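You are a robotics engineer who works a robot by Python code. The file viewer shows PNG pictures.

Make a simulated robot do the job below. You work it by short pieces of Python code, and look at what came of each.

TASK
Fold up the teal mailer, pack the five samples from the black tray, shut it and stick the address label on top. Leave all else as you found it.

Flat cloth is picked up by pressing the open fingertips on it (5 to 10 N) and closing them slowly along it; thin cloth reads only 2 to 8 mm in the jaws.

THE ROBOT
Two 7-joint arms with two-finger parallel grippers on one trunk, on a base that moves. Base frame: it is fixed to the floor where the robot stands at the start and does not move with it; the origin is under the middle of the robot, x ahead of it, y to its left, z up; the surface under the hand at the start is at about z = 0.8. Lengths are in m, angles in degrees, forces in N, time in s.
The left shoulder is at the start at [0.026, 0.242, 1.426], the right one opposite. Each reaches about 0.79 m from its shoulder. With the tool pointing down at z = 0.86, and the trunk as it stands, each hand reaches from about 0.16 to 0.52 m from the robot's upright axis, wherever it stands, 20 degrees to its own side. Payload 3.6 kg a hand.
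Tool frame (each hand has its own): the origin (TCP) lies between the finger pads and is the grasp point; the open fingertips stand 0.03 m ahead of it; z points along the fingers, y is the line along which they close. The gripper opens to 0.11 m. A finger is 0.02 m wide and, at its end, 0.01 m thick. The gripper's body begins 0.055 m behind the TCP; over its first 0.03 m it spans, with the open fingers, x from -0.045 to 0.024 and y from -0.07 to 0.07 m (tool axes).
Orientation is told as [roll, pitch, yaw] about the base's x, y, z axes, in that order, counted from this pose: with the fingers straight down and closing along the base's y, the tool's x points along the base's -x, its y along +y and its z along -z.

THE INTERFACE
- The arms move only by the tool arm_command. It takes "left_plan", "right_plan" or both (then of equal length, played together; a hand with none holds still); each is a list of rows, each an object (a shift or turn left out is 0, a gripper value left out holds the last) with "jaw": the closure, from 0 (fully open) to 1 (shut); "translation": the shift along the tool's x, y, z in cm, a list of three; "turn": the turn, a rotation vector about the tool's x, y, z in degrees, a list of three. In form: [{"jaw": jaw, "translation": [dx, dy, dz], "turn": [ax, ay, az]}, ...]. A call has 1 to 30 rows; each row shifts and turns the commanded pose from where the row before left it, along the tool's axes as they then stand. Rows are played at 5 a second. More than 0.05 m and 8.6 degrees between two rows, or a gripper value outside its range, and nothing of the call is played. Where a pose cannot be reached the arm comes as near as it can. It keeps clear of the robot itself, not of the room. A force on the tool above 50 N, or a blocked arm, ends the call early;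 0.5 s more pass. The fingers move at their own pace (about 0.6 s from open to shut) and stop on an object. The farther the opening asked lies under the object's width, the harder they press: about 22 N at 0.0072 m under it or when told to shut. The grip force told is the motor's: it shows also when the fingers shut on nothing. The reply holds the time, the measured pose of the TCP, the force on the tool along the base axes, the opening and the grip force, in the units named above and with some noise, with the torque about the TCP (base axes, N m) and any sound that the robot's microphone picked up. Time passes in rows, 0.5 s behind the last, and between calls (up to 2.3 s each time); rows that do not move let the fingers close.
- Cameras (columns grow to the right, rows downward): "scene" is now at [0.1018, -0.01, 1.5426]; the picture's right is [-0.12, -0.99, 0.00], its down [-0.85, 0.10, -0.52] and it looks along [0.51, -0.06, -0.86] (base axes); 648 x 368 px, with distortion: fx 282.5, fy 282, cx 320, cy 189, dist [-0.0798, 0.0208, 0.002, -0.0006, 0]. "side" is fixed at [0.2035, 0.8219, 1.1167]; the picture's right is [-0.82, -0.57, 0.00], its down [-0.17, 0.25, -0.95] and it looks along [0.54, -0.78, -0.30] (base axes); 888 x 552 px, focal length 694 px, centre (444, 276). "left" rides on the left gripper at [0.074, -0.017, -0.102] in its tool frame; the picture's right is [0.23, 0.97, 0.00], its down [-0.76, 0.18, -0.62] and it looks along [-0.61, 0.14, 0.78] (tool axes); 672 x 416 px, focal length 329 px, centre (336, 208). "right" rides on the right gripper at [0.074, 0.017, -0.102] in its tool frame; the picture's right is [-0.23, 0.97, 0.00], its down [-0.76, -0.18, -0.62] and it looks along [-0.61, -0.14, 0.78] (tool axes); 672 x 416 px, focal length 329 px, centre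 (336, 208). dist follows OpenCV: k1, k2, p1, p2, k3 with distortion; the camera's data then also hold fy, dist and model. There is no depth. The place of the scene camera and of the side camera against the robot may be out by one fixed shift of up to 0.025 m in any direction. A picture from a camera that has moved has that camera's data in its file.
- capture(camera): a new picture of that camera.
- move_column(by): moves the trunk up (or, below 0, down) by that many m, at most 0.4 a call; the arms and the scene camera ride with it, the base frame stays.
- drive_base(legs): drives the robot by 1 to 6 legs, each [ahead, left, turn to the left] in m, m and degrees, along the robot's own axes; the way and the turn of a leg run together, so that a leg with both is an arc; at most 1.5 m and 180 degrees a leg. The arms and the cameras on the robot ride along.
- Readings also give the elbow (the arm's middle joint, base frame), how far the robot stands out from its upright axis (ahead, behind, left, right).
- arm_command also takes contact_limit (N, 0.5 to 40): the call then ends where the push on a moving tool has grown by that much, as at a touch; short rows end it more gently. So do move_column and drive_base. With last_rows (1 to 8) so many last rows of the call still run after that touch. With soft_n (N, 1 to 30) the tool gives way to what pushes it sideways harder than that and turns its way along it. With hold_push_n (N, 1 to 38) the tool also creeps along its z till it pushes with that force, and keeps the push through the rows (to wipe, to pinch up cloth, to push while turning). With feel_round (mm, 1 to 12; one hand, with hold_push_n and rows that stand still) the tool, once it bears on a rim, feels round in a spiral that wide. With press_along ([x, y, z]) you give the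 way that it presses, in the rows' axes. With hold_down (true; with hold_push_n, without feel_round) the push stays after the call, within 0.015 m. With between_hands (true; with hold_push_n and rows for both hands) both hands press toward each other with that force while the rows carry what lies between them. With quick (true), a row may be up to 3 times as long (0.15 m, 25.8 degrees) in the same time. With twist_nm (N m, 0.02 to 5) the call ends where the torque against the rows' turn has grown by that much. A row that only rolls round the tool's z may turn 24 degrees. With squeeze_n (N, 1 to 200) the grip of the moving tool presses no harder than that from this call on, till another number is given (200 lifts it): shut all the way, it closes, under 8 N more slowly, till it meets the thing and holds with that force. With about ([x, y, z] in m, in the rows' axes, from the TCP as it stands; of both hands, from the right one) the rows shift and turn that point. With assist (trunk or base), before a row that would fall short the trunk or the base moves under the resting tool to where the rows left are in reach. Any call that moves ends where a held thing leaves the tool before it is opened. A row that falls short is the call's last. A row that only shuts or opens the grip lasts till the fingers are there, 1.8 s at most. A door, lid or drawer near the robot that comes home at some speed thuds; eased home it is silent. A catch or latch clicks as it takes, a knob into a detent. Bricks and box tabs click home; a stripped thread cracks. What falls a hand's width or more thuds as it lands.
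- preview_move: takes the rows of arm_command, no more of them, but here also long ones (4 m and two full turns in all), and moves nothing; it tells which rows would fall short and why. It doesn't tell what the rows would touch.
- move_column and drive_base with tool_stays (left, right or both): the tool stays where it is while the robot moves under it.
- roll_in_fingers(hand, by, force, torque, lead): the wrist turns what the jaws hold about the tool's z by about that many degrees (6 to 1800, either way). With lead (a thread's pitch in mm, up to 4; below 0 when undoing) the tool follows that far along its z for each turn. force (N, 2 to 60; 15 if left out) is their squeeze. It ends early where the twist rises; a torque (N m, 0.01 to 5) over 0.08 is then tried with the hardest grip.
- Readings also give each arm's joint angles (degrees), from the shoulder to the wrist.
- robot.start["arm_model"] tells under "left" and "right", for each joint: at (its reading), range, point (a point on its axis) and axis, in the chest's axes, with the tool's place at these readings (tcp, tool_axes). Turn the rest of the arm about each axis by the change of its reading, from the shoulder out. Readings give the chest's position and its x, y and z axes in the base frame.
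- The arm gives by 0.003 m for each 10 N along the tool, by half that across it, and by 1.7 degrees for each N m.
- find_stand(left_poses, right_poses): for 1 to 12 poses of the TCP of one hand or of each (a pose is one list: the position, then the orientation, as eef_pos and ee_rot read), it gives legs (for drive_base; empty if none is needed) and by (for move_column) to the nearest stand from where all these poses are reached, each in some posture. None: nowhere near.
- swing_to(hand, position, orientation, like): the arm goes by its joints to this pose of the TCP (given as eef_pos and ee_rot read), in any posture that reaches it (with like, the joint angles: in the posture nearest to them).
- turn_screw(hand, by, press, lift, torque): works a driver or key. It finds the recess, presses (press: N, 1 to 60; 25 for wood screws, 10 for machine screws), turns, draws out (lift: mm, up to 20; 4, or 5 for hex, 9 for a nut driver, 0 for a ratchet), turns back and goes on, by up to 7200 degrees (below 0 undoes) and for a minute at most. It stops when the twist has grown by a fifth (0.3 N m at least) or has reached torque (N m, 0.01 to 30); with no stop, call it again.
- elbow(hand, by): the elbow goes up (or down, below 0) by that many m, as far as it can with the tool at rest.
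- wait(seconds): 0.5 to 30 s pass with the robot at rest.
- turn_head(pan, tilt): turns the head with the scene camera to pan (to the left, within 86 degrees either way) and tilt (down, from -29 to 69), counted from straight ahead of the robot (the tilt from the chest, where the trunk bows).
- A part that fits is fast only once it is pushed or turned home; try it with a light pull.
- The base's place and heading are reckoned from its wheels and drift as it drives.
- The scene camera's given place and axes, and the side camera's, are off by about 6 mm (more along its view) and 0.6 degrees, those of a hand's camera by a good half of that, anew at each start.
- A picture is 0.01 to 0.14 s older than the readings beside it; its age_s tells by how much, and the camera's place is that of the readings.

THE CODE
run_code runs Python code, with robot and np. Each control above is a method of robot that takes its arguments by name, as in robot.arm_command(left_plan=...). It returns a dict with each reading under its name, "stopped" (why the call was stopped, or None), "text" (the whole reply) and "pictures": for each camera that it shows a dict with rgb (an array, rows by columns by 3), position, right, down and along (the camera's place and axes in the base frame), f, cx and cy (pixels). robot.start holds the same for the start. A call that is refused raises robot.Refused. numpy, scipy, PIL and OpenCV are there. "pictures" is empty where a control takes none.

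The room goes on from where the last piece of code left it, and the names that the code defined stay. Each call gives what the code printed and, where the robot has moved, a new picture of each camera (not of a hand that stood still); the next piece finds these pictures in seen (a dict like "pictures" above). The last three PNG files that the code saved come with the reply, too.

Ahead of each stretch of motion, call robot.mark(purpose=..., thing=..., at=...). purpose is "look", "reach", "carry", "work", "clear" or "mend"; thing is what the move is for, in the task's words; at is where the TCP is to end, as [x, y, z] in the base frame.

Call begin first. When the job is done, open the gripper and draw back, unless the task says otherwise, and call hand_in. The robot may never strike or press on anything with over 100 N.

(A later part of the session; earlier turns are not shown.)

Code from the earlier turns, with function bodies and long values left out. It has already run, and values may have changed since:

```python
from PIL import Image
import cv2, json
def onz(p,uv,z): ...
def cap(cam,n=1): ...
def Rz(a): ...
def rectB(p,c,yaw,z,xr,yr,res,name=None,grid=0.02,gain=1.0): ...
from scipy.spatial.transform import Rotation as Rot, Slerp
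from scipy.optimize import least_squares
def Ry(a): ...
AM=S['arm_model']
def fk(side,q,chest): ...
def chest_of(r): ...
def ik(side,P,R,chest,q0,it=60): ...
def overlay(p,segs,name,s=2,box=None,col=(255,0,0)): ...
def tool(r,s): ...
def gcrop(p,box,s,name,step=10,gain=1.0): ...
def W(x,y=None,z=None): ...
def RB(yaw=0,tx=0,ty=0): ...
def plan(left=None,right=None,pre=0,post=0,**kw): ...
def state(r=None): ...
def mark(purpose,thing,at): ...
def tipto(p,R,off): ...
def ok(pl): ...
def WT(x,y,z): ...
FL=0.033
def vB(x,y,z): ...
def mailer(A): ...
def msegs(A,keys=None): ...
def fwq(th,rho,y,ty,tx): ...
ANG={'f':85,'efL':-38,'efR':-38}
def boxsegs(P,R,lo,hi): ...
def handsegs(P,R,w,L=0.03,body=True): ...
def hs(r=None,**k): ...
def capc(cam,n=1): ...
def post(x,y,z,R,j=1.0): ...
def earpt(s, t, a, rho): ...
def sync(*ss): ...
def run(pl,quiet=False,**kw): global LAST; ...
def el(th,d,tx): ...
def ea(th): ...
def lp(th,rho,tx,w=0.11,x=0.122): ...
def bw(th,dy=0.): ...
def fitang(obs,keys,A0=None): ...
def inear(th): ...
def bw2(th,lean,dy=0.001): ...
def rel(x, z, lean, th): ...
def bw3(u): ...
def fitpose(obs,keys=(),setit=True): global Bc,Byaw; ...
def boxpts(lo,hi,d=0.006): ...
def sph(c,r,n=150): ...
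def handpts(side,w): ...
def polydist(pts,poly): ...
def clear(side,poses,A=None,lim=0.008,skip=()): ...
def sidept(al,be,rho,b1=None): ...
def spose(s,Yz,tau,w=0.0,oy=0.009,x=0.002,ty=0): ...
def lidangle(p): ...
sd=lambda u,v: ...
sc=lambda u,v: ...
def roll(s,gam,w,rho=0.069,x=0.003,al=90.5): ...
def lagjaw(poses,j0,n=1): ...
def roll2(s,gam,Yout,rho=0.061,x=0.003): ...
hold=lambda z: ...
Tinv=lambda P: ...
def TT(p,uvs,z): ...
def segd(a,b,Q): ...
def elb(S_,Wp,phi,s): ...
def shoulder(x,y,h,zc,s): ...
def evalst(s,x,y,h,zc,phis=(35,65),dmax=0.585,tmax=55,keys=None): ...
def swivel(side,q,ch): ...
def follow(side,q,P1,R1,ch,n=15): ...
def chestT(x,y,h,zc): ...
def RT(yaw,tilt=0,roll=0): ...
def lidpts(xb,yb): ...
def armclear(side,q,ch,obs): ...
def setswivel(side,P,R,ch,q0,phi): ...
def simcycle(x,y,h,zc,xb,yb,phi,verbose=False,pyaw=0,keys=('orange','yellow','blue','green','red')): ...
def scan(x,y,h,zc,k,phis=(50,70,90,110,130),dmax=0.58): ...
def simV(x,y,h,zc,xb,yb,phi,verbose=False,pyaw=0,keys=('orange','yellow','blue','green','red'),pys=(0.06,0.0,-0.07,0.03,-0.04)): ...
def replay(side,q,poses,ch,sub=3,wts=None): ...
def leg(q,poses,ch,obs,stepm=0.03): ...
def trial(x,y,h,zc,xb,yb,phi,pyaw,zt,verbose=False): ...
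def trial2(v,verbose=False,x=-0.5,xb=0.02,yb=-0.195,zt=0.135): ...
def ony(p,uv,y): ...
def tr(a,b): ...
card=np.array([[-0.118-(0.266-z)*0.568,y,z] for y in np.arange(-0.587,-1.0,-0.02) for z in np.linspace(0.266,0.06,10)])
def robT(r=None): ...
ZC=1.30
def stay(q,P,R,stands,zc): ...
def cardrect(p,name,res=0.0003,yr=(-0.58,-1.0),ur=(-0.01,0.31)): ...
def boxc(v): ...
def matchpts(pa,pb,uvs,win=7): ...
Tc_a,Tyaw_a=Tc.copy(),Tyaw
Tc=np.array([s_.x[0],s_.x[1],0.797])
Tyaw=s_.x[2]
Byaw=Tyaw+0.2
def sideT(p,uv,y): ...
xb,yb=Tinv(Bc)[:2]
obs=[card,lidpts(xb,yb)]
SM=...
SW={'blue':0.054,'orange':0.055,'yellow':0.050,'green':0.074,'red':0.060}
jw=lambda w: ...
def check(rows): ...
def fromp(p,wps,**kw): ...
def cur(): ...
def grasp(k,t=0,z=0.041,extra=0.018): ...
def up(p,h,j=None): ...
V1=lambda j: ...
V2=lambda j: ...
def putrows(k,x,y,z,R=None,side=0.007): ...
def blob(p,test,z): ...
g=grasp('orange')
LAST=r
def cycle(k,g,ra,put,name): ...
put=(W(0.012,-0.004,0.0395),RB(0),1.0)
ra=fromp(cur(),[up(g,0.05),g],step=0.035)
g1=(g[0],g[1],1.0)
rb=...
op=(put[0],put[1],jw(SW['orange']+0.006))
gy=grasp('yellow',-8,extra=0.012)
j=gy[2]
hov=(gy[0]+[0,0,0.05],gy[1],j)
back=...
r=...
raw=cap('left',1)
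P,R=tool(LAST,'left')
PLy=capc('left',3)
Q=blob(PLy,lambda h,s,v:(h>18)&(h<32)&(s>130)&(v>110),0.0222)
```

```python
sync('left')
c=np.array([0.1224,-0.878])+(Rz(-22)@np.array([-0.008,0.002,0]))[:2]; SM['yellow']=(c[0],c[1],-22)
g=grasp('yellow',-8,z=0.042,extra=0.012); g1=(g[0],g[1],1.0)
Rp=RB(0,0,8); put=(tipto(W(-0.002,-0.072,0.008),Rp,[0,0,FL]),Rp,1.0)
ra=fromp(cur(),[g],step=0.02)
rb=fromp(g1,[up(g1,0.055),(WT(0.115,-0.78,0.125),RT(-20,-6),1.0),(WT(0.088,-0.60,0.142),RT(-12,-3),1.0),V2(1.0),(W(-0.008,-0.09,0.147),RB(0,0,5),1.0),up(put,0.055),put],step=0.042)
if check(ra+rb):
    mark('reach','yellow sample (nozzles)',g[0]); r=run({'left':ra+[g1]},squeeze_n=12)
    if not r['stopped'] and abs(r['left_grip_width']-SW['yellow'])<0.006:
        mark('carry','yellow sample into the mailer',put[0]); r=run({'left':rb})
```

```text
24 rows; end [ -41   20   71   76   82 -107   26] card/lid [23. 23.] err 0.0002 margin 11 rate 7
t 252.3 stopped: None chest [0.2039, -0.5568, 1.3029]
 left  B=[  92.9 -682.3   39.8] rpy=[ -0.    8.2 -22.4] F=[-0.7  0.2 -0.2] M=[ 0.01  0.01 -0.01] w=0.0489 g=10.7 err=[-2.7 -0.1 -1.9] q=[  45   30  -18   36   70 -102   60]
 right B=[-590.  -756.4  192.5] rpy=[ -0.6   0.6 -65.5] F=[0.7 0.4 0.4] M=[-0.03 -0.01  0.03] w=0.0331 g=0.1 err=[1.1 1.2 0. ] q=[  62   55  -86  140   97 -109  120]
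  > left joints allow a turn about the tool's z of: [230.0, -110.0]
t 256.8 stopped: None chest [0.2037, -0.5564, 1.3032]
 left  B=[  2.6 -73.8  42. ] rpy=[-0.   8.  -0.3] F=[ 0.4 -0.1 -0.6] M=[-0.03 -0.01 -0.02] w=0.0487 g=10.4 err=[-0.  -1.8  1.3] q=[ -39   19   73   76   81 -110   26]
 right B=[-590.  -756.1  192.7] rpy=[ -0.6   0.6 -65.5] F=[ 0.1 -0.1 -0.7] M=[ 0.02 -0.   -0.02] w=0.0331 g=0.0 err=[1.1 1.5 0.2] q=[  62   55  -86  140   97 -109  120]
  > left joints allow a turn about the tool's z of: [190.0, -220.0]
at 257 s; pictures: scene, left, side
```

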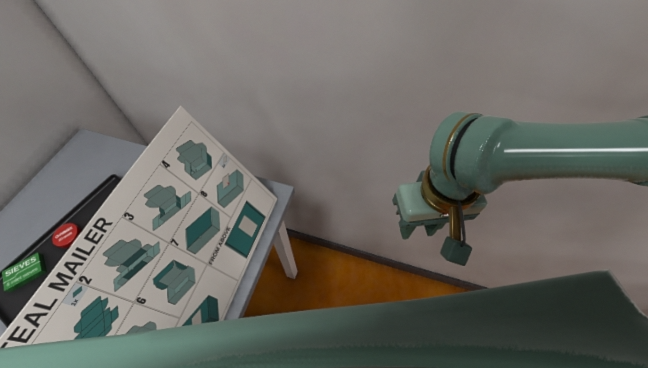

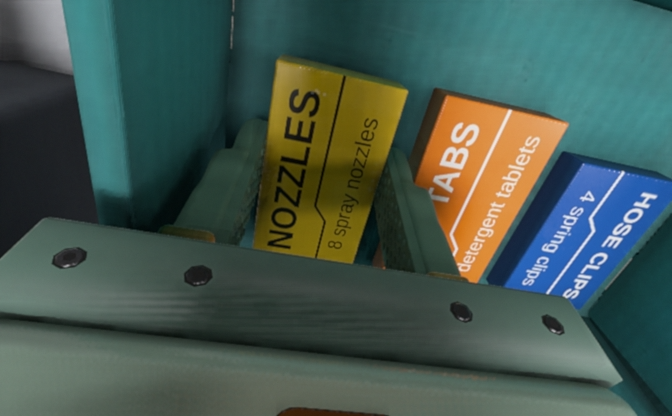

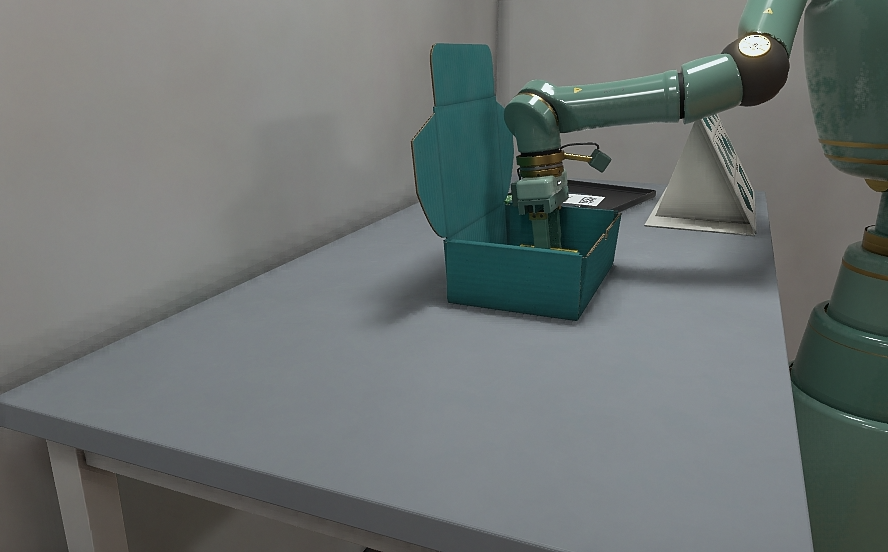

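```python
lowp=(put[0]+[0,0,-0.003],put[1],1.0); op=(lowp[0],lowp[1],jw(0.049+0.007))
SM['green']=(0.1975,-0.6595,-36); g=grasp('green',0,z=0.041,extra=0.017); j=g[2]; g1=(g[0],g[1],1.0)
ra=fromp(op,[up(op,0.075),(W(-0.005,-0.09,0.143),RB(0,0,4),op[2]),V2(j),(WT(0.11,-0.56,0.14),RT(-22),j),up(g,0.06),g],step=0.042)
put=(W(0.010,-0.040,0.0578),RB(0),1.0)
rb=fromp(g1,[up(g1,0.055),(WT(0.11,-0.56,0.142),RT(-22),1.0),V2(1.0),(W(0.0,-0.06,0.147),RB(0),1.0),up(put,0.045),put],step=0.042)
if check(ra+rb):
    r=run({'left':[lowp]+[op]},quiet=True)
    mark('reach','green sample (sieves)',g[0]); r=run({'left':ra+[g1]},squeeze_n=12)
    if not r['stopped'] and abs(r['left_grip_width']-SW['green'])<0.006:
        mark('carry','green sample into the mailer',put[0]); r=run({'left':rb})
```

```text
32 rows; end [ -39   17   81   76   78 -104   16] card/lid [34. 24.] err 0.0002 margin 16 rate 5
t 262.3 stopped: None chest [0.2037, -0.5566, 1.3029]
 left  B=[ 171.9 -470.4   39.7] rpy=[ -0.1  -0.1 -36.4] F=[0.2 0.7 0.1] M=[-0.02  0.01  0.  ] w=0.0737 g=10.9 err=[-1.9 -3.3 -1.3] q=[   8   44   13   63   72 -100   32]
 right B=[-590.1 -756.3  192.6] rpy=[ -0.6   0.6 -65.5] F=[ 0.2 -0.4  0.2] M=[ 0.    0.02 -0.03] w=0.0331 g=0.1 err=[1.  1.3 0.1] q=[  62   55  -86  140   97 -109  120]
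  > left joints allow a turn about the tool's z of: [200.0, -210.0]
t 265.9 stopped: None chest [0.2035, -0.5568, 1.3029]
 left  B=[  8.4 -40.4  56.9] rpy=[-0.2  0.2 -0.1] F=[-0.9 -0.6  2.3] M=[-0.03 -0.03  0.  ] w=0.0735 g=10.8 err=[-1.6 -0.4 -0.9] q=[ -40   17   80   76   78 -103   16]
 right B=[-590.3 -756.4  192.6] rpy=[ -0.6   0.6 -65.5] F=[0.9 0.6 0. ] M=[-0.   -0.02 -0.02] w=0.0331 g=0.0 err=[0.8 1.2 0.1] q=[  62   55  -86  140   97 -109  120]
  > left joints allow a turn about the tool's z of: [190.0, -220.0]
at 266 s; pictures: scene, left, side
```

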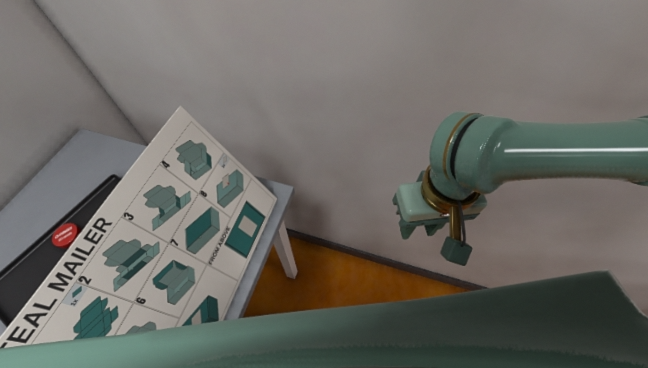

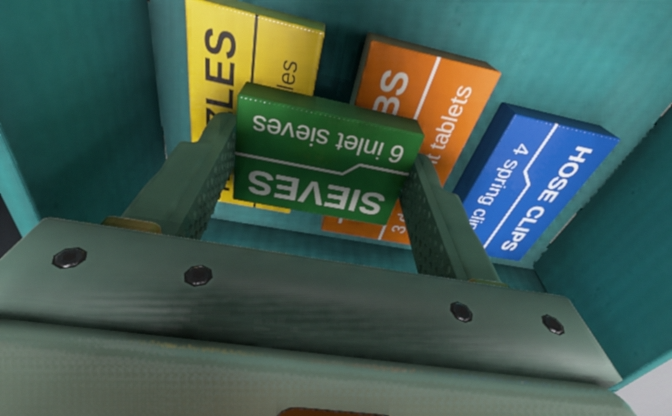

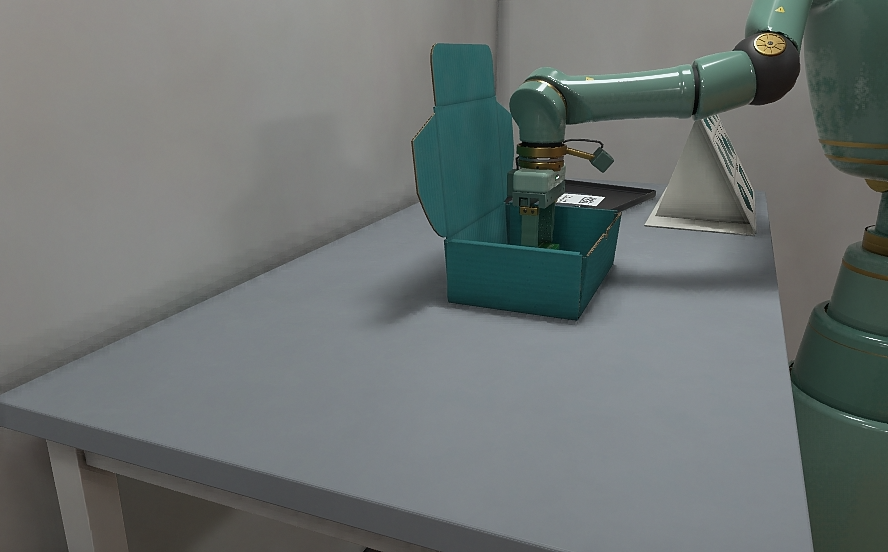

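```python
op=(put[0],put[1],jw(0.074+0.010))
SM['red']=(0.169,-0.7595,-13)
for t in (0,-4,-7,-10):
    g=grasp('red',t,z=0.042,extra=0.018); j=g[2]; g1=(g[0],g[1],1.0)
    ra=fromp(op,[up(op,0.06),(W(0.0,-0.06,0.143),RB(0),op[2]),V2(j),(WT(0.10,-0.60,0.15),RT(-13,t/2),j),(WT(0.16,-0.745,0.135),g[1],j),up(g,0.055),g],step=0.042)
    Rp=RB(0,0,-t); put=(tipto(W(0.008,0.058,0.0255),Rp,[0,0,FL]),Rp,1.0)
    rb=fromp(g1,[up(g1,0.06),(WT(0.10,-0.60,0.145),RT(-13,t/2),1.0),V2(1.0),(W(-0.005,0.03,0.147),RB(0,0,-t/2),1.0),up(put,0.045),put],step=0.042)
    print(t,end=' '); good=check(ra+rb)
    if good: break
if good:
    mark('reach','red sample (O-rings)',g[0]); r=run({'left':[op]+ra+[g1]},squeeze_n=12)
    if not r['stopped'] and abs(r['left_grip_width']-SW['red'])<0.006:
        mark('carry','red sample into the mailer',put[0]); r=run({'left':rb})
```

```text
0 39 rows; end [-44  28  86  46  79 -93  -7] card/lid [12. 41.] err 0.0002 margin 12 rate 7
-4 40 rows; end [-45  32  83  41  80 -94  -6] card/lid [19. 29.] err 0.0002 margin 12 rate 8
t 271.9 stopped: None chest [0.2038, -0.5568, 1.3025]
 left  B=[ 146.7 -567.2   40.8] rpy=[  0.2   4.2 -13.2] F=[0.4 0.5 1.1] M=[ 0.03 -0.01 -0.01] w=0.0559 g=11.0 err=[-0.5  0.4 -1.1] q=[  26   41   -4   54   74 -103   64]
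 right B=[-590.1 -756.4  192.5] rpy=[ -0.6   0.6 -65.5] F=[ 0.2  0.8 -0.2] M=[ 0.01 -0.    0.  ] w=0.0331 g=0.0 err=[1.  1.2 0. ] q=[  62   55  -86  140   97 -110  120]
  > left joints allow a turn about the tool's z of: [230.0, -110.0]
t 276.6 stopped: None chest [0.2024, -0.5573, 1.2996]
 left  B=[11.5 56.  58.5] rpy=[ 0.1  4.  -0.3] F=[-0.4  0.1 -0.2] M=[-0.    0.02  0.03] w=0.0559 g=10.8 err=[ 1.2 -2.   0.1] q=[-43  32  86  41  78 -96  -6]
 right B=[-589.9 -756.   192.7] rpy=[ -0.6   0.6 -65.5] F=[ 0.1 -0.9  0.5] M=[-0.02  0.01  0.01] w=0.0331 g=0.1 err=[1.2 1.6 0.2] q=[  62   55  -86  140   98 -110  120]
  > left joints allow a turn about the tool's z of: [160.0, -180.0]
at 277 s; pictures: scene, left, side
```

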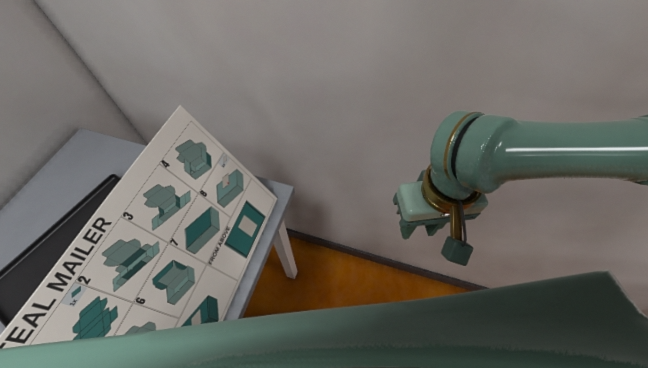

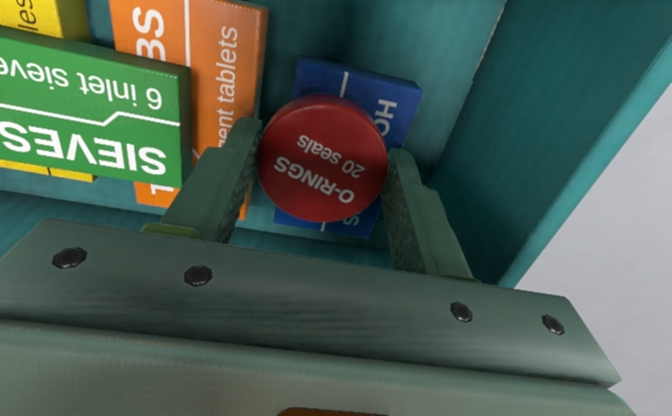

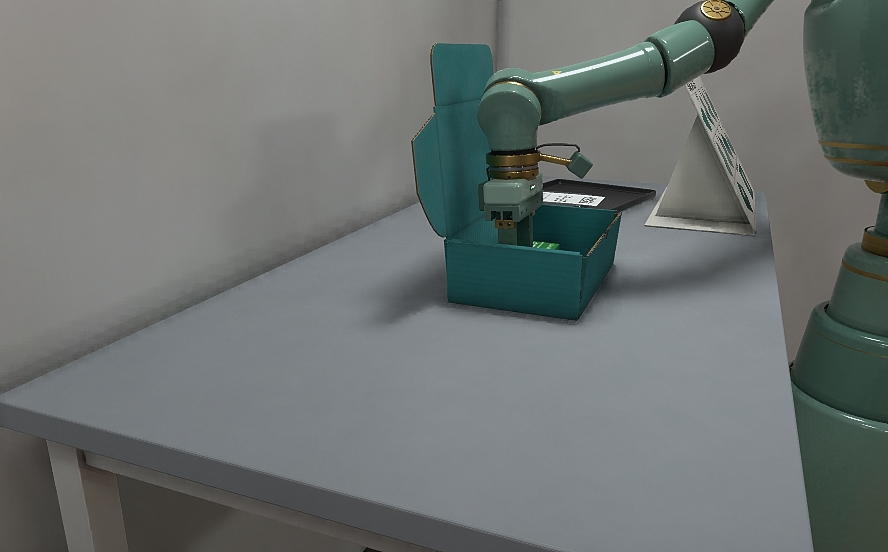

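```python
def hingeB():
    b=np.radians(ANG['b']); return np.array([0.0845+0.0815*np.cos(b),0,0.0018+0.0815*np.sin(b)])
def lidax(th):
    t=np.radians(th); return np.array([-np.sin(t),0,np.cos(t)]),np.array([-np.cos(t),0,-np.sin(t)])
def flap(s,th,phi,j,u=0.137,v=0.0485,kap=15,back=0.0,lean=0):
    uh,nh=lidax(th); f=np.radians(phi); k=np.radians(kap); y=np.array([0,s,0.]); vh=np.cos(f)*y+np.sin(f)*nh
    z=-(np.cos(k)*uh+np.sin(k)*vh); x=np.cos(k)*vh-np.sin(k)*uh; R=Ry(-lean)@np.c_[x,np.cross(z,x),z]
    return (W(*(hingeB()+0.1185*y+u*uh+v*vh-back*R[:,2])),Rz(Byaw)@R,j)
def legS(side,q,poses,ch,obs,stepm=0.03):
    c=np.ones(len(obs)); em=0; mg=99; rate=0; lim=AM[side]['_lim']; P0_,R0_,_=fk(side,q,ch); jm=0
    for w in poses:
        P,R=w[0],w[1]; sl=Slerp([0,1],Rot.from_matrix([R0_,R])); n=max(2,int(np.ceil(np.linalg.norm(P-P0_)/stepm)),int(np.degrees(Rot.from_matrix(R@R0_.T).magnitude())/6))
        for u in np.linspace(0,1,n+1)[1:]:
            qn,e,_=ik(side,P0_+(P-P0_)*u,sl(u).as_matrix(),ch,q,it=12); rate=max(rate,np.abs(qn-q).max()); q=qn
            em=max(em,e); c=np.minimum(c,armclear(side,q,ch,obs)); m_=np.minimum(q-lim[:,0],lim[:,1]-q)
            if m_.min()<mg: mg=m_.min(); jm=int(m_.argmin())+1
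        P0_,R0_=P,R
    return q,c,em,(int(mg),jm),rate
ch=chest_of(LAST); ql=np.array(LAST['left_joint angles']); qr=np.array(LAST['right_joint angles']); r2=robT(); goal2=np.array([-0.49,yb,0.0]); ch2=chestT(*goal2,ZC)
seq=lambda s:[[flap(s,-5,0,0.6,back=0.06,lean=8)],[flap(s,-5,0,0.6,lean=8),flap(s,3,10,1)],[flap(s,3,p,1) for p in (30,50,70,94)],[flap(s,t,94,1) for t in (15,30,45,55)],[flap(s,55,94,0.8,back=0.05)]]
for wait in [(-0.02,0.06,0.16),(-0.03,0.10,0.22)]:
    q=leg(ql,[(W(0,0.058,0.14),RB(0)),(W(*wait),RB(0))],ch,obs)[0]
    for name,st in [('trans',[r2,np.r_[goal2[:2],r2[2]],goal2]),('rot',[r2,np.r_[r2[:2],0],goal2]),('half',[r2,np.r_[r2[:2],-30],np.r_[goal2[:2],-30],goal2])]:
        q2,c2,em2,mg2=stay(q,W(*wait),RB(0),st,ZC); print(wait,name,np.round(q2).astype(int),np.round(swivel('left',q2,ch2),2),np.round(c2*1000),round(em2,3),int(mg2))
for side,s,q in (('left',1,q2),('right',-1,qr)):
    for ps_ in seq(s):
        q,c,em,mg,rate=legS(side,q,ps_,ch2,[card]); print(side,np.round(q).astype(int),np.round(swivel(side,q,ch2),2),np.round(c*1000),round(em,3),mg,int(rate),np.round(Tinv(fk(side,q,ch2)[2][5]),2))
```

```text
(-0.02, 0.06, 0.16) trans [  48    4  -43   78   84 -137   95] [31.79  0.5 ] [207.  78.] 0.0 11
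(-0.02, 0.06, 0.16) rot [  49    5  -46   78   86 -135   96] [35.61  0.5 ] [204.  78.] 0.0 15
(-0.02, 0.06, 0.16) half [  50    6  -47   78   86 -134   96] [36.53  0.5 ] [200.  78.] 0.0 14
(-0.03, 0.1, 0.22) trans [-64 145  50 110 111 -54  82] [120.92   0.39] [214.  95.] 0.081 2
(-0.03, 0.1, 0.22) rot [-64 145  50 110 111 -54  82] [120.92   0.39] [213.  95.] 0.081 2
(-0.03, 0.1, 0.22) half [-64 145  50 110 111 -54  82] [120.92   0.39] [209.  95.] 0.081 2
left [-64 145  48  83 138 -52 -46] [123.17   0.49] [495.] 0.06 (2, 1) 9 [0.04 0.07 0.47]
left [-64 145  42  92 128 -38 -33] [128.08   0.46] [585.] 0.09 (2, 1) 7 [0.01 0.07 0.43]
left [-64 145  47 107  89 -46  93] [122.98   0.4 ] [511.] 0.084 (2, 1) 11 [-0.05  0.01  0.43]
left [-64 145  26 129  15 -61 157] [136.24   0.31] [501.] 0.154 (2, 1) 14 [-0.17  0.04  0.35]
left [-64 145  24 136  13 -70 163] [137.28   0.28] [520.] 0.143 (2, 1) 3 [-0.21  0.04  0.35]
right [  77   22  -58   55  110 -111  -28] [60.2   0.56] [82.] 0.0 (7, 4) 11 [ 0.11 -0.42  0.46]
right [  68   25  -60   66  101 -101  -16] [62.12  0.53] [71.] 0.0 (40, 2) 9 [ 0.08 -0.41  0.4 ]
right [  68   24  -71   88   84 -106   95] [67.95  0.47] [61.] 0.0 (46, 2) 9 [-0.  -0.3  0.4]
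right [ 42  31 -91 104  -6 -92 131] [68.58  0.41] [52.] 0.0 (32, 4) 14 [-0.2  -0.31  0.19]
right [  38   34  -90  114   -6 -100  131] [62.35  0.38] [73.] 0.0 (29, 4) 5 [-0.25 -0.3   0.2 ]
at 277 s; pictures: none, as the robot has not moved
```

```python
lowp=(put[0]+[0,0,-0.0015],put[1],1.0); op=(lowp[0],lowp[1],jw(0.056+0.012))
Pw=W(-0.02,0.06,0.155)
rows=fromp(op,[up(op,0.06),(Pw,RB(0),0.55)],step=0.035)
q=leg(ql,[p[:2] for p in rows],ch,obs)[0]; q2,c2,em2,mg2=stay(q,Pw,RB(0),[r2,np.r_[goal2[:2],r2[2]],goal2],ZC); print(np.round(q2),em2,mg2)
q=q2
for ps_ in seq(1):
    q,c,em,mg,rate=legS('left',q,ps_,ch2,[card]); print(np.round(q).astype(int),np.round(swivel('left',q,ch2),2),round(em,3),mg,int(rate))
if em2<0.002:
    mark('clear','red sample, now in the mailer',Pw); r=run({'left':[lowp,op]+rows})
    PLin=capc('left',2); Image.fromarray(PLin['rgb']).save('a.png')
    r2=robT(); d=Rz(-r2[2])@np.r_[goal2[:2]-r2[:2],0]; print(r2,d)
    mark('reach','teal mailer: dust flaps of the lid',Pw)
    r=robot.drive_base(legs=[[float(d[0]),float(d[1]),0],[0,0,float(-r2[2])]],tool_stays='left'); LAST=r; sync(); state(); print(robT())
```

```text
[  47.    3.  -42.   77.   82. -137.   94.] 6.483712230610677e-05 11.718688753377364
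[  67   12  -27   56   93 -131  -23] [29.    0.56] 0.0 (27, 2) 8
[  56   13  -27   67   85 -123  -14] [29.32  0.53] 0.0 (32, 2) 9
[  44    4  -29   88   63 -133   83] [21.72  0.47] 0.0 (26, 2) 7
[ 18  25 -60 104 -23 -73 104] [38.69  0.41] 0.0 (30, 2) 14
[ 12  27 -60 114 -24 -79 103] [33.33  0.38] 0.0 (30, 4) 5
t 278.7 stopped: None chest [0.2023, -0.5558, 1.3019]
 left  B=[-21.3  58.6 155. ] rpy=[-0.   0.3 -0.2] F=[-0.1 -0.3 -0.3] M=[-0.01 -0.03  0.04] w=0.0498 g=0.1 err=[-1.3 -1.4 -0. ] q=[ -52   20   95   70   92 -115   10]
 right B=[-589.7 -756.   192.5] rpy=[ -0.6   0.6 -65.5] F=[ 0.6 -0.  -0.6] M=[ 0.01  0.03 -0.02] w=0.0331 g=0.0 err=[1.4 1.6 0. ] q=[  62   55  -86  140   97 -109  120]
  > left joints allow a turn about the tool's z of: [180.0, -160.0]
[ -0.5022  -0.6242 -65.2054] [-0.3863  0.1919  0.    ]
t 296.9 stopped: None chest [0.1231, -0.1129, 1.3008]
 left  B=[-18.2  34.5 155.2] rpy=[ 0.3  0.1 -3. ] F=[-0.2  0.  -0.1] M=[ 0.01 -0.   -0.02] w=0.0498 g=0.0 err=[0. 0. 0.] q=[  46    2  -42   76   80 -137   93]
 right B=[-246.5 -209.5  192.5] rpy=[-0.6  0.6 -2.6] F=[-0.7 -1.  -0.2] M=[ 0.   -0.03  0.02] w=0.0331 g=0.0 err=[0. 0. 0.] q=[  62   55  -86  140   97 -110  120]
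[-0.4858 -0.1961 -2.1054]
at 297 s; pictures: scene, right, left, side, a.png
```

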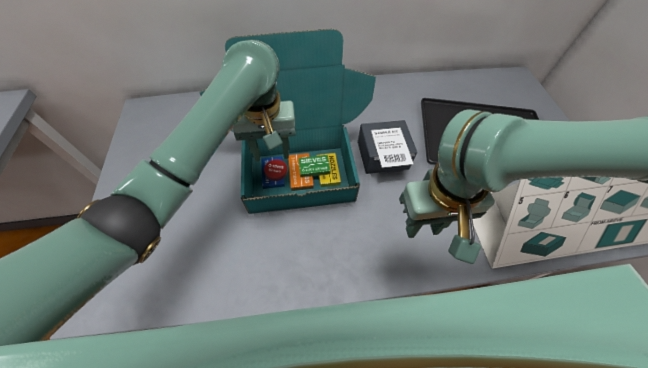

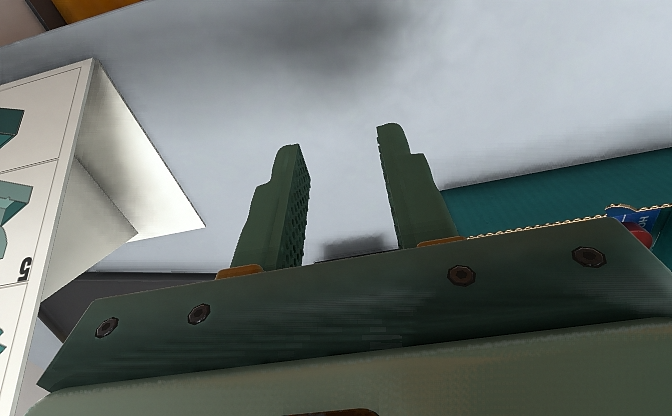

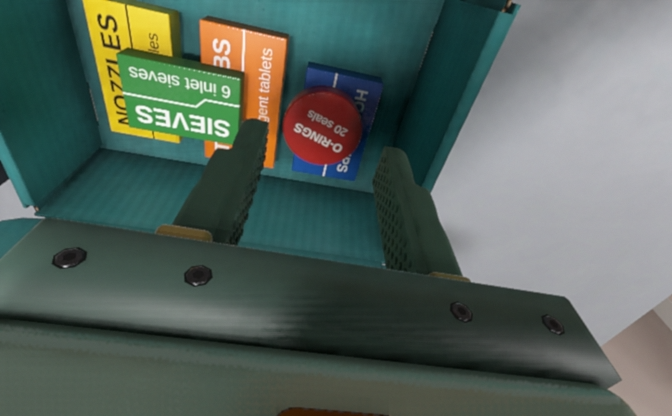

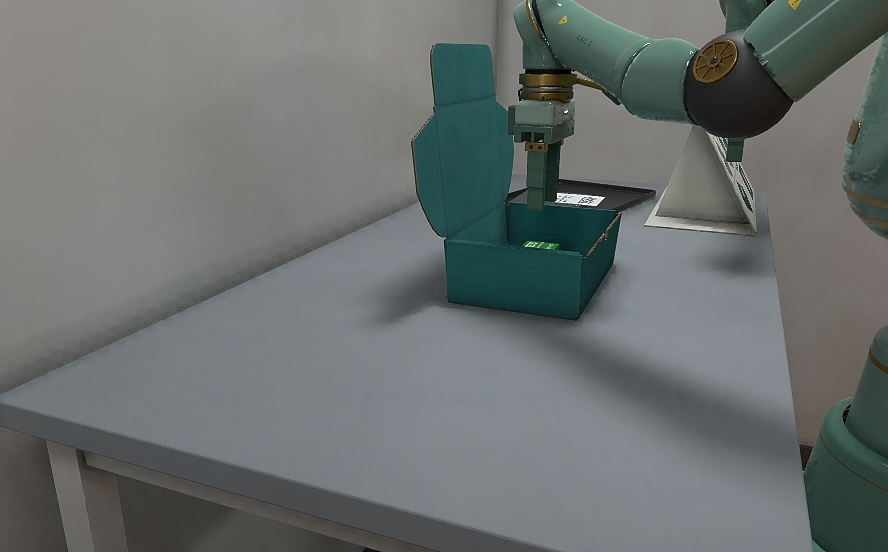

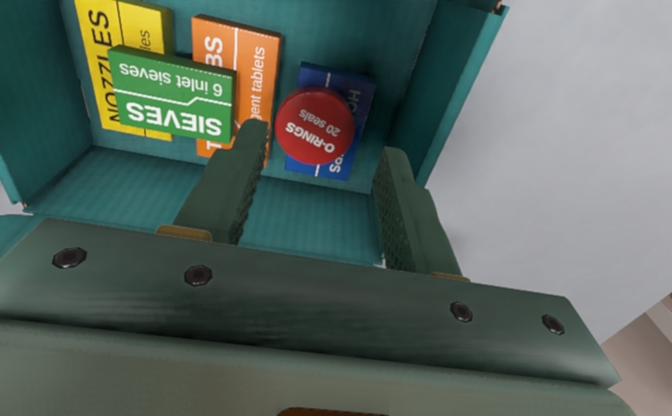

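```python
PL3=capc('left',4); ps=capc('scene',5); pd0=capc('side',3)
feat=[((101,128),0.0205),((172,141),0.0205),((192,17),0.0205),((280,35),0.0205),((199,156),0.0205),((108,49),0.038),((117,128),0.038),((231,144),0.038),((236,72),0.038),((285,170),0.0205),((348,181),0.0205),((301,64),0.0205),((376,77),0.0205),((93,145),0.003),((24,208),0.082),((497,8),0.082)]
ga=cv2.cvtColor(PLin['rgb'],cv2.COLOR_RGB2GRAY); gb=cv2.cvtColor(PL3['rgb'],cv2.COLOR_RGB2GRAY); a=np.array([f[0] for f in feat],np.float32).reshape(-1,1,2)
b,st,er=cv2.calcOpticalFlowPyrLK(ga,gb,a,a+np.float32([8,2]),winSize=(17,17),maxLevel=2,flags=cv2.OPTFLOW_USE_INITIAL_FLOW); b=b.reshape(-1,2)
A_=np.array([Tinv(onz(PLin,f[0],0.797+f[1])) for f in feat]); B_=np.array([onz(PL3,uv,0.797+f[1]) for uv,f in zip(b,feat)])
s_=least_squares(lambda v:((A_@Rz(v[2]).T)[:,:2]+v[:2]-B_[:,:2]).ravel(),[Tc[0],Tc[1],Tyaw],loss='soft_l1',f_scale=0.001); print(s_.x,np.round(s_.fun*1000,1))
Tc=np.array([s_.x[0],s_.x[1],0.797]); Tyaw=s_.x[2]; Bc=WT(0.022,-0.193,0); Byaw=Tyaw+0.2; print(robT())
SIDE=[Tc_a+Rz(Tyaw_a)@np.array([-0.001,0.003,0]),Tyaw_a]
def side(n=2):
    p=dict(capc('side',n)); M=Rz(Tyaw-SIDE[1]); p['position']=Tc+M@(p['position']-SIDE[0])
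    for k in ['right','down','along']: p[k]=M@p[k]
    return p
pd=side(3); K=['floor','f','b','oL','oR','lid','tuck','dL','dR']
overlay(ps,msegs(ANG,K),'a.png',s=6,box=(200,20,430,225))
overlay(pd,msegs(ANG,K),'b.png',s=4,box=(400,30,640,330))
overlay(PL3,msegs(ANG,K+['iL','iR']),'c.png',s=2,box=(0,0,672,300))
```

```text
[ 0.5383  0.1684 11.6491] [  0.4  -0.3   0.   -0.4   0.1  -0.4  -0.1  -0.4   2.    0.7   0.1  -0.2   0.1  -0.1  -2.    5.8  -0.1  -0.2  -0.2  -0.1  -0.4  -0.7  -0.2  -0.3 -29.8 220.7
   0.1  -0.5   0.4  -0.2   5.2   1.5]
[-0.4867 -0.1941 -0.1491]
at 297 s; pictures: a.png, b.png, c.png
```

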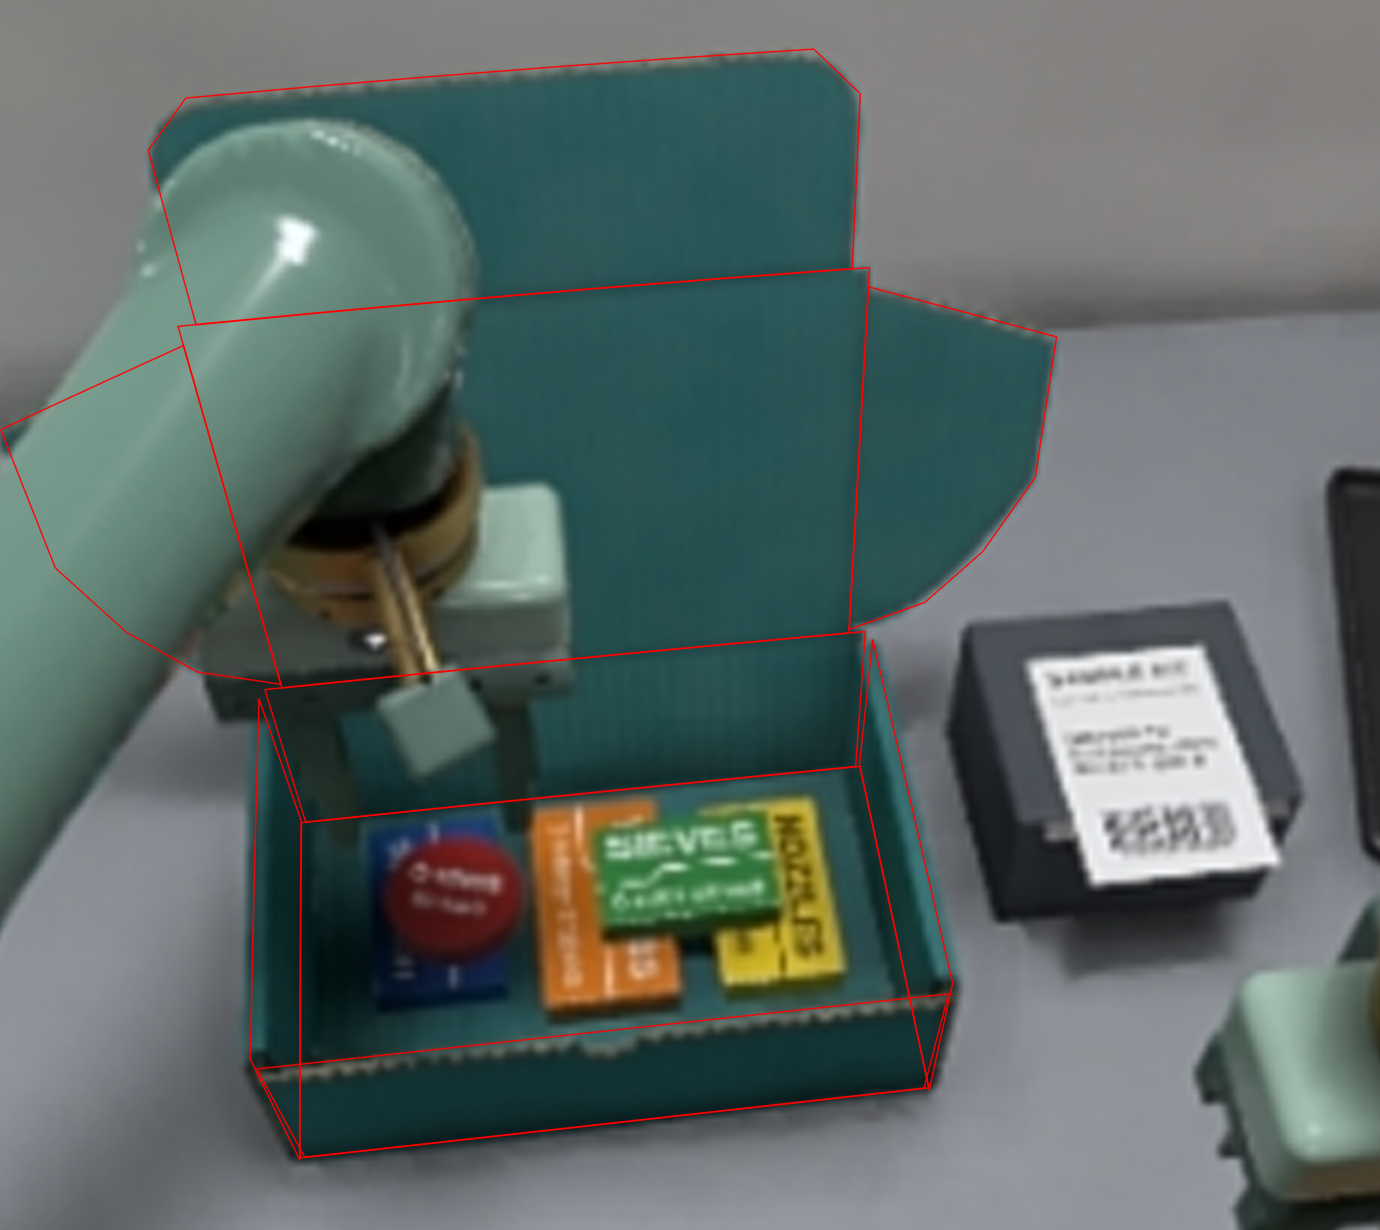

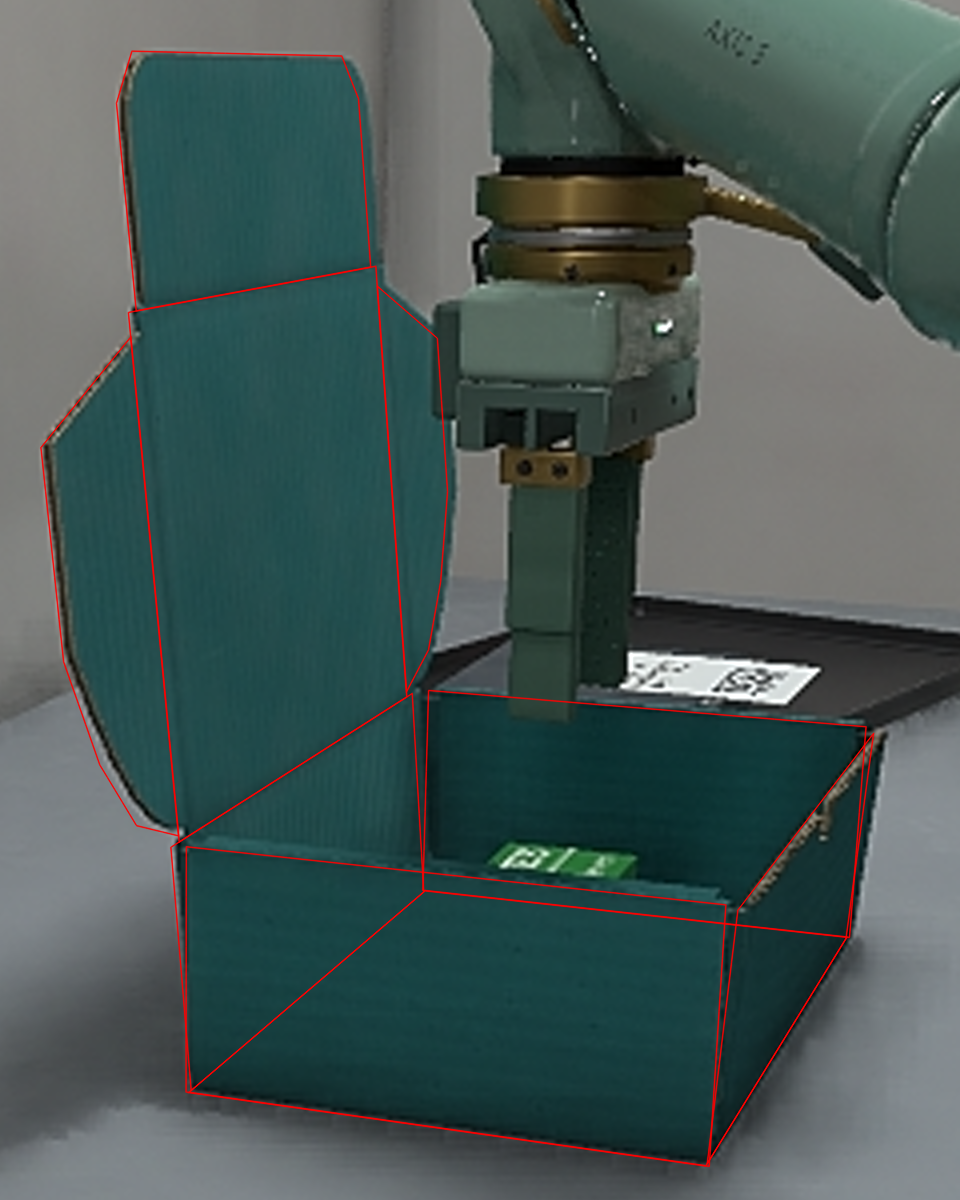

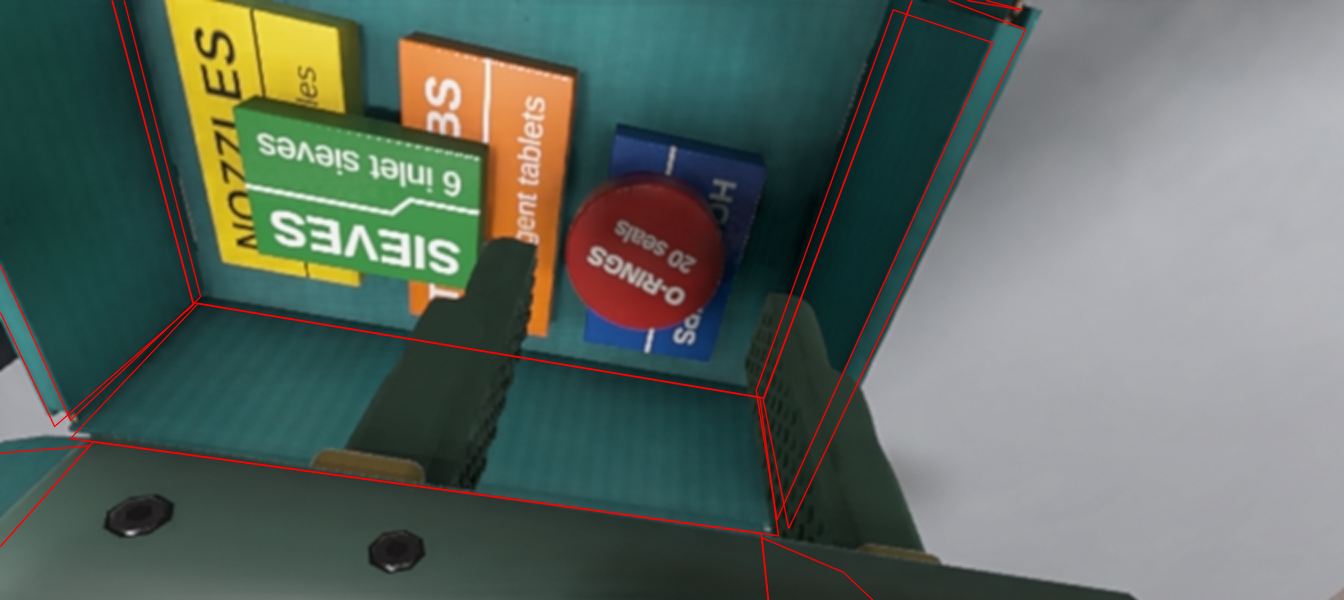

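```python
Bc=W(-0.0015,0,0); TH0=-5.5; ANG['lid']=-0.5; xb,yb=Tinv(Bc)[:2]; obs=[card,lidpts(xb,yb)]
jo=jw(0.044)
pre={s:flap(s,TH0,0,jo,back=0.055,lean=7) for s in (1,-1)}; gr={s:flap(s,TH0,0,jo,lean=7) for s in (1,-1)}
wl=[(W(-0.015,0.125,0.215),RB(-38,-6,-2),jo),(W(0.03,0.182,0.278),RB(-80,-13,-2),jo),pre[1]]
wr=[(W(-0.10,-0.195,0.25),RB(48,8,-2),jo),(W(0.03,-0.182,0.278),RB(82,13,-2),jo),pre[-1]]
pl=plan(left=wl,right=wr,step=0.04,ang=8)
for sd_,s in (('left',1),('right',-1)):
    print(sd_); clear(sd_,pl[sd_]+[gr[s]],lim=0.015)
    q,c,em,mg,rate=legS(sd_,np.array(LAST[sd_+'_joint angles']),pl[sd_]+[gr[s]],chest_of(LAST),obs); print(np.round(q),np.round(c*1000),round(em,4),mg,int(rate))
if ok(pl):
    mark('reach','teal mailer: both dust flaps',gr[-1][0]); r=run(pl,squeeze_n=14)
```

```text
left
[  62.    3.  -14.   48.   72. -125.  -35.] [388.  41.] 0.0002 (8, 6) 9
right
[  72.   16.  -58.   46.  103. -104.  -35.] [92. 40.] 0.0001 (4, 4) 7
14 rows: every row is in reach
t 300.9 stopped: None chest [0.1232, -0.1128, 1.3012]
 left  B=[103.1 180.4 272.7] rpy=[  1.6 -15.3 -90.4] F=[-0.1  0.2  0. ] M=[-0.   -0.02  0.02] w=0.0442 g=0.0 err=[-0.2 -0.8  0.2] q=[  66   11  -26   53   92 -130  -24]
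 right B=[ 104.7 -181.   274.6] rpy=[ -1.3 -15.   90.5] F=[-0.6 -0.6  0. ] M=[-0.04  0.03 -0.01] w=0.044 g=0.1 err=[1.3 0.2 2.1] q=[  77   20  -59   50  110 -111  -29]
  > left joints allow a turn about the tool's z of: [140.0, -190.0]
  > right joints allow a turn about the tool's z of: [210.0, -140.0]
at 301 s; pictures: scene, right, left, side
```

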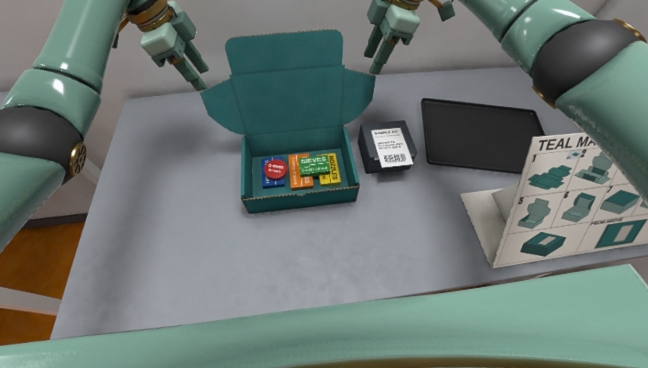

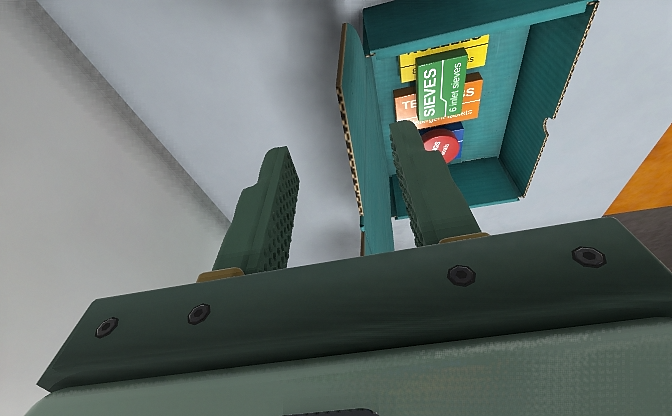

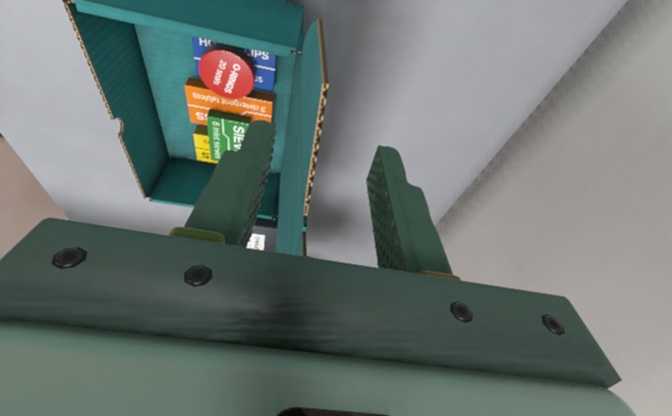

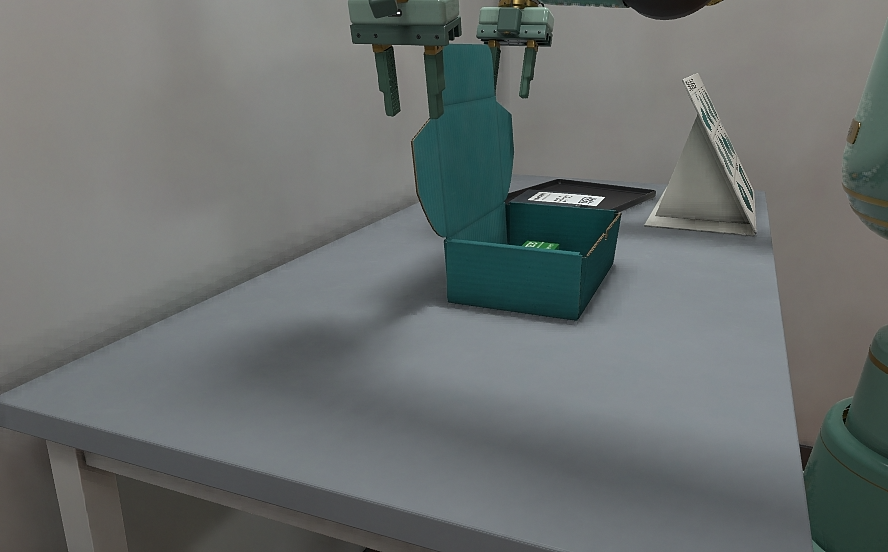

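```python
PSlab=capc('scene',8); pl_=capc('left',3); pr=capc('right',3)
overlay(pl_,msegs(ANG,K+['iL','iR']),'a.png',s=4,box=(50,0,380,270))
overlay(pr,msegs(ANG,K+['iL','iR']),'b.png',s=4,box=(300,0,620,270))
gcrop(PSlab,(350,110,430,185),14,'c.png',step=5)
```

```text
at 301 s; pictures: a.png, b.png, c.png
```

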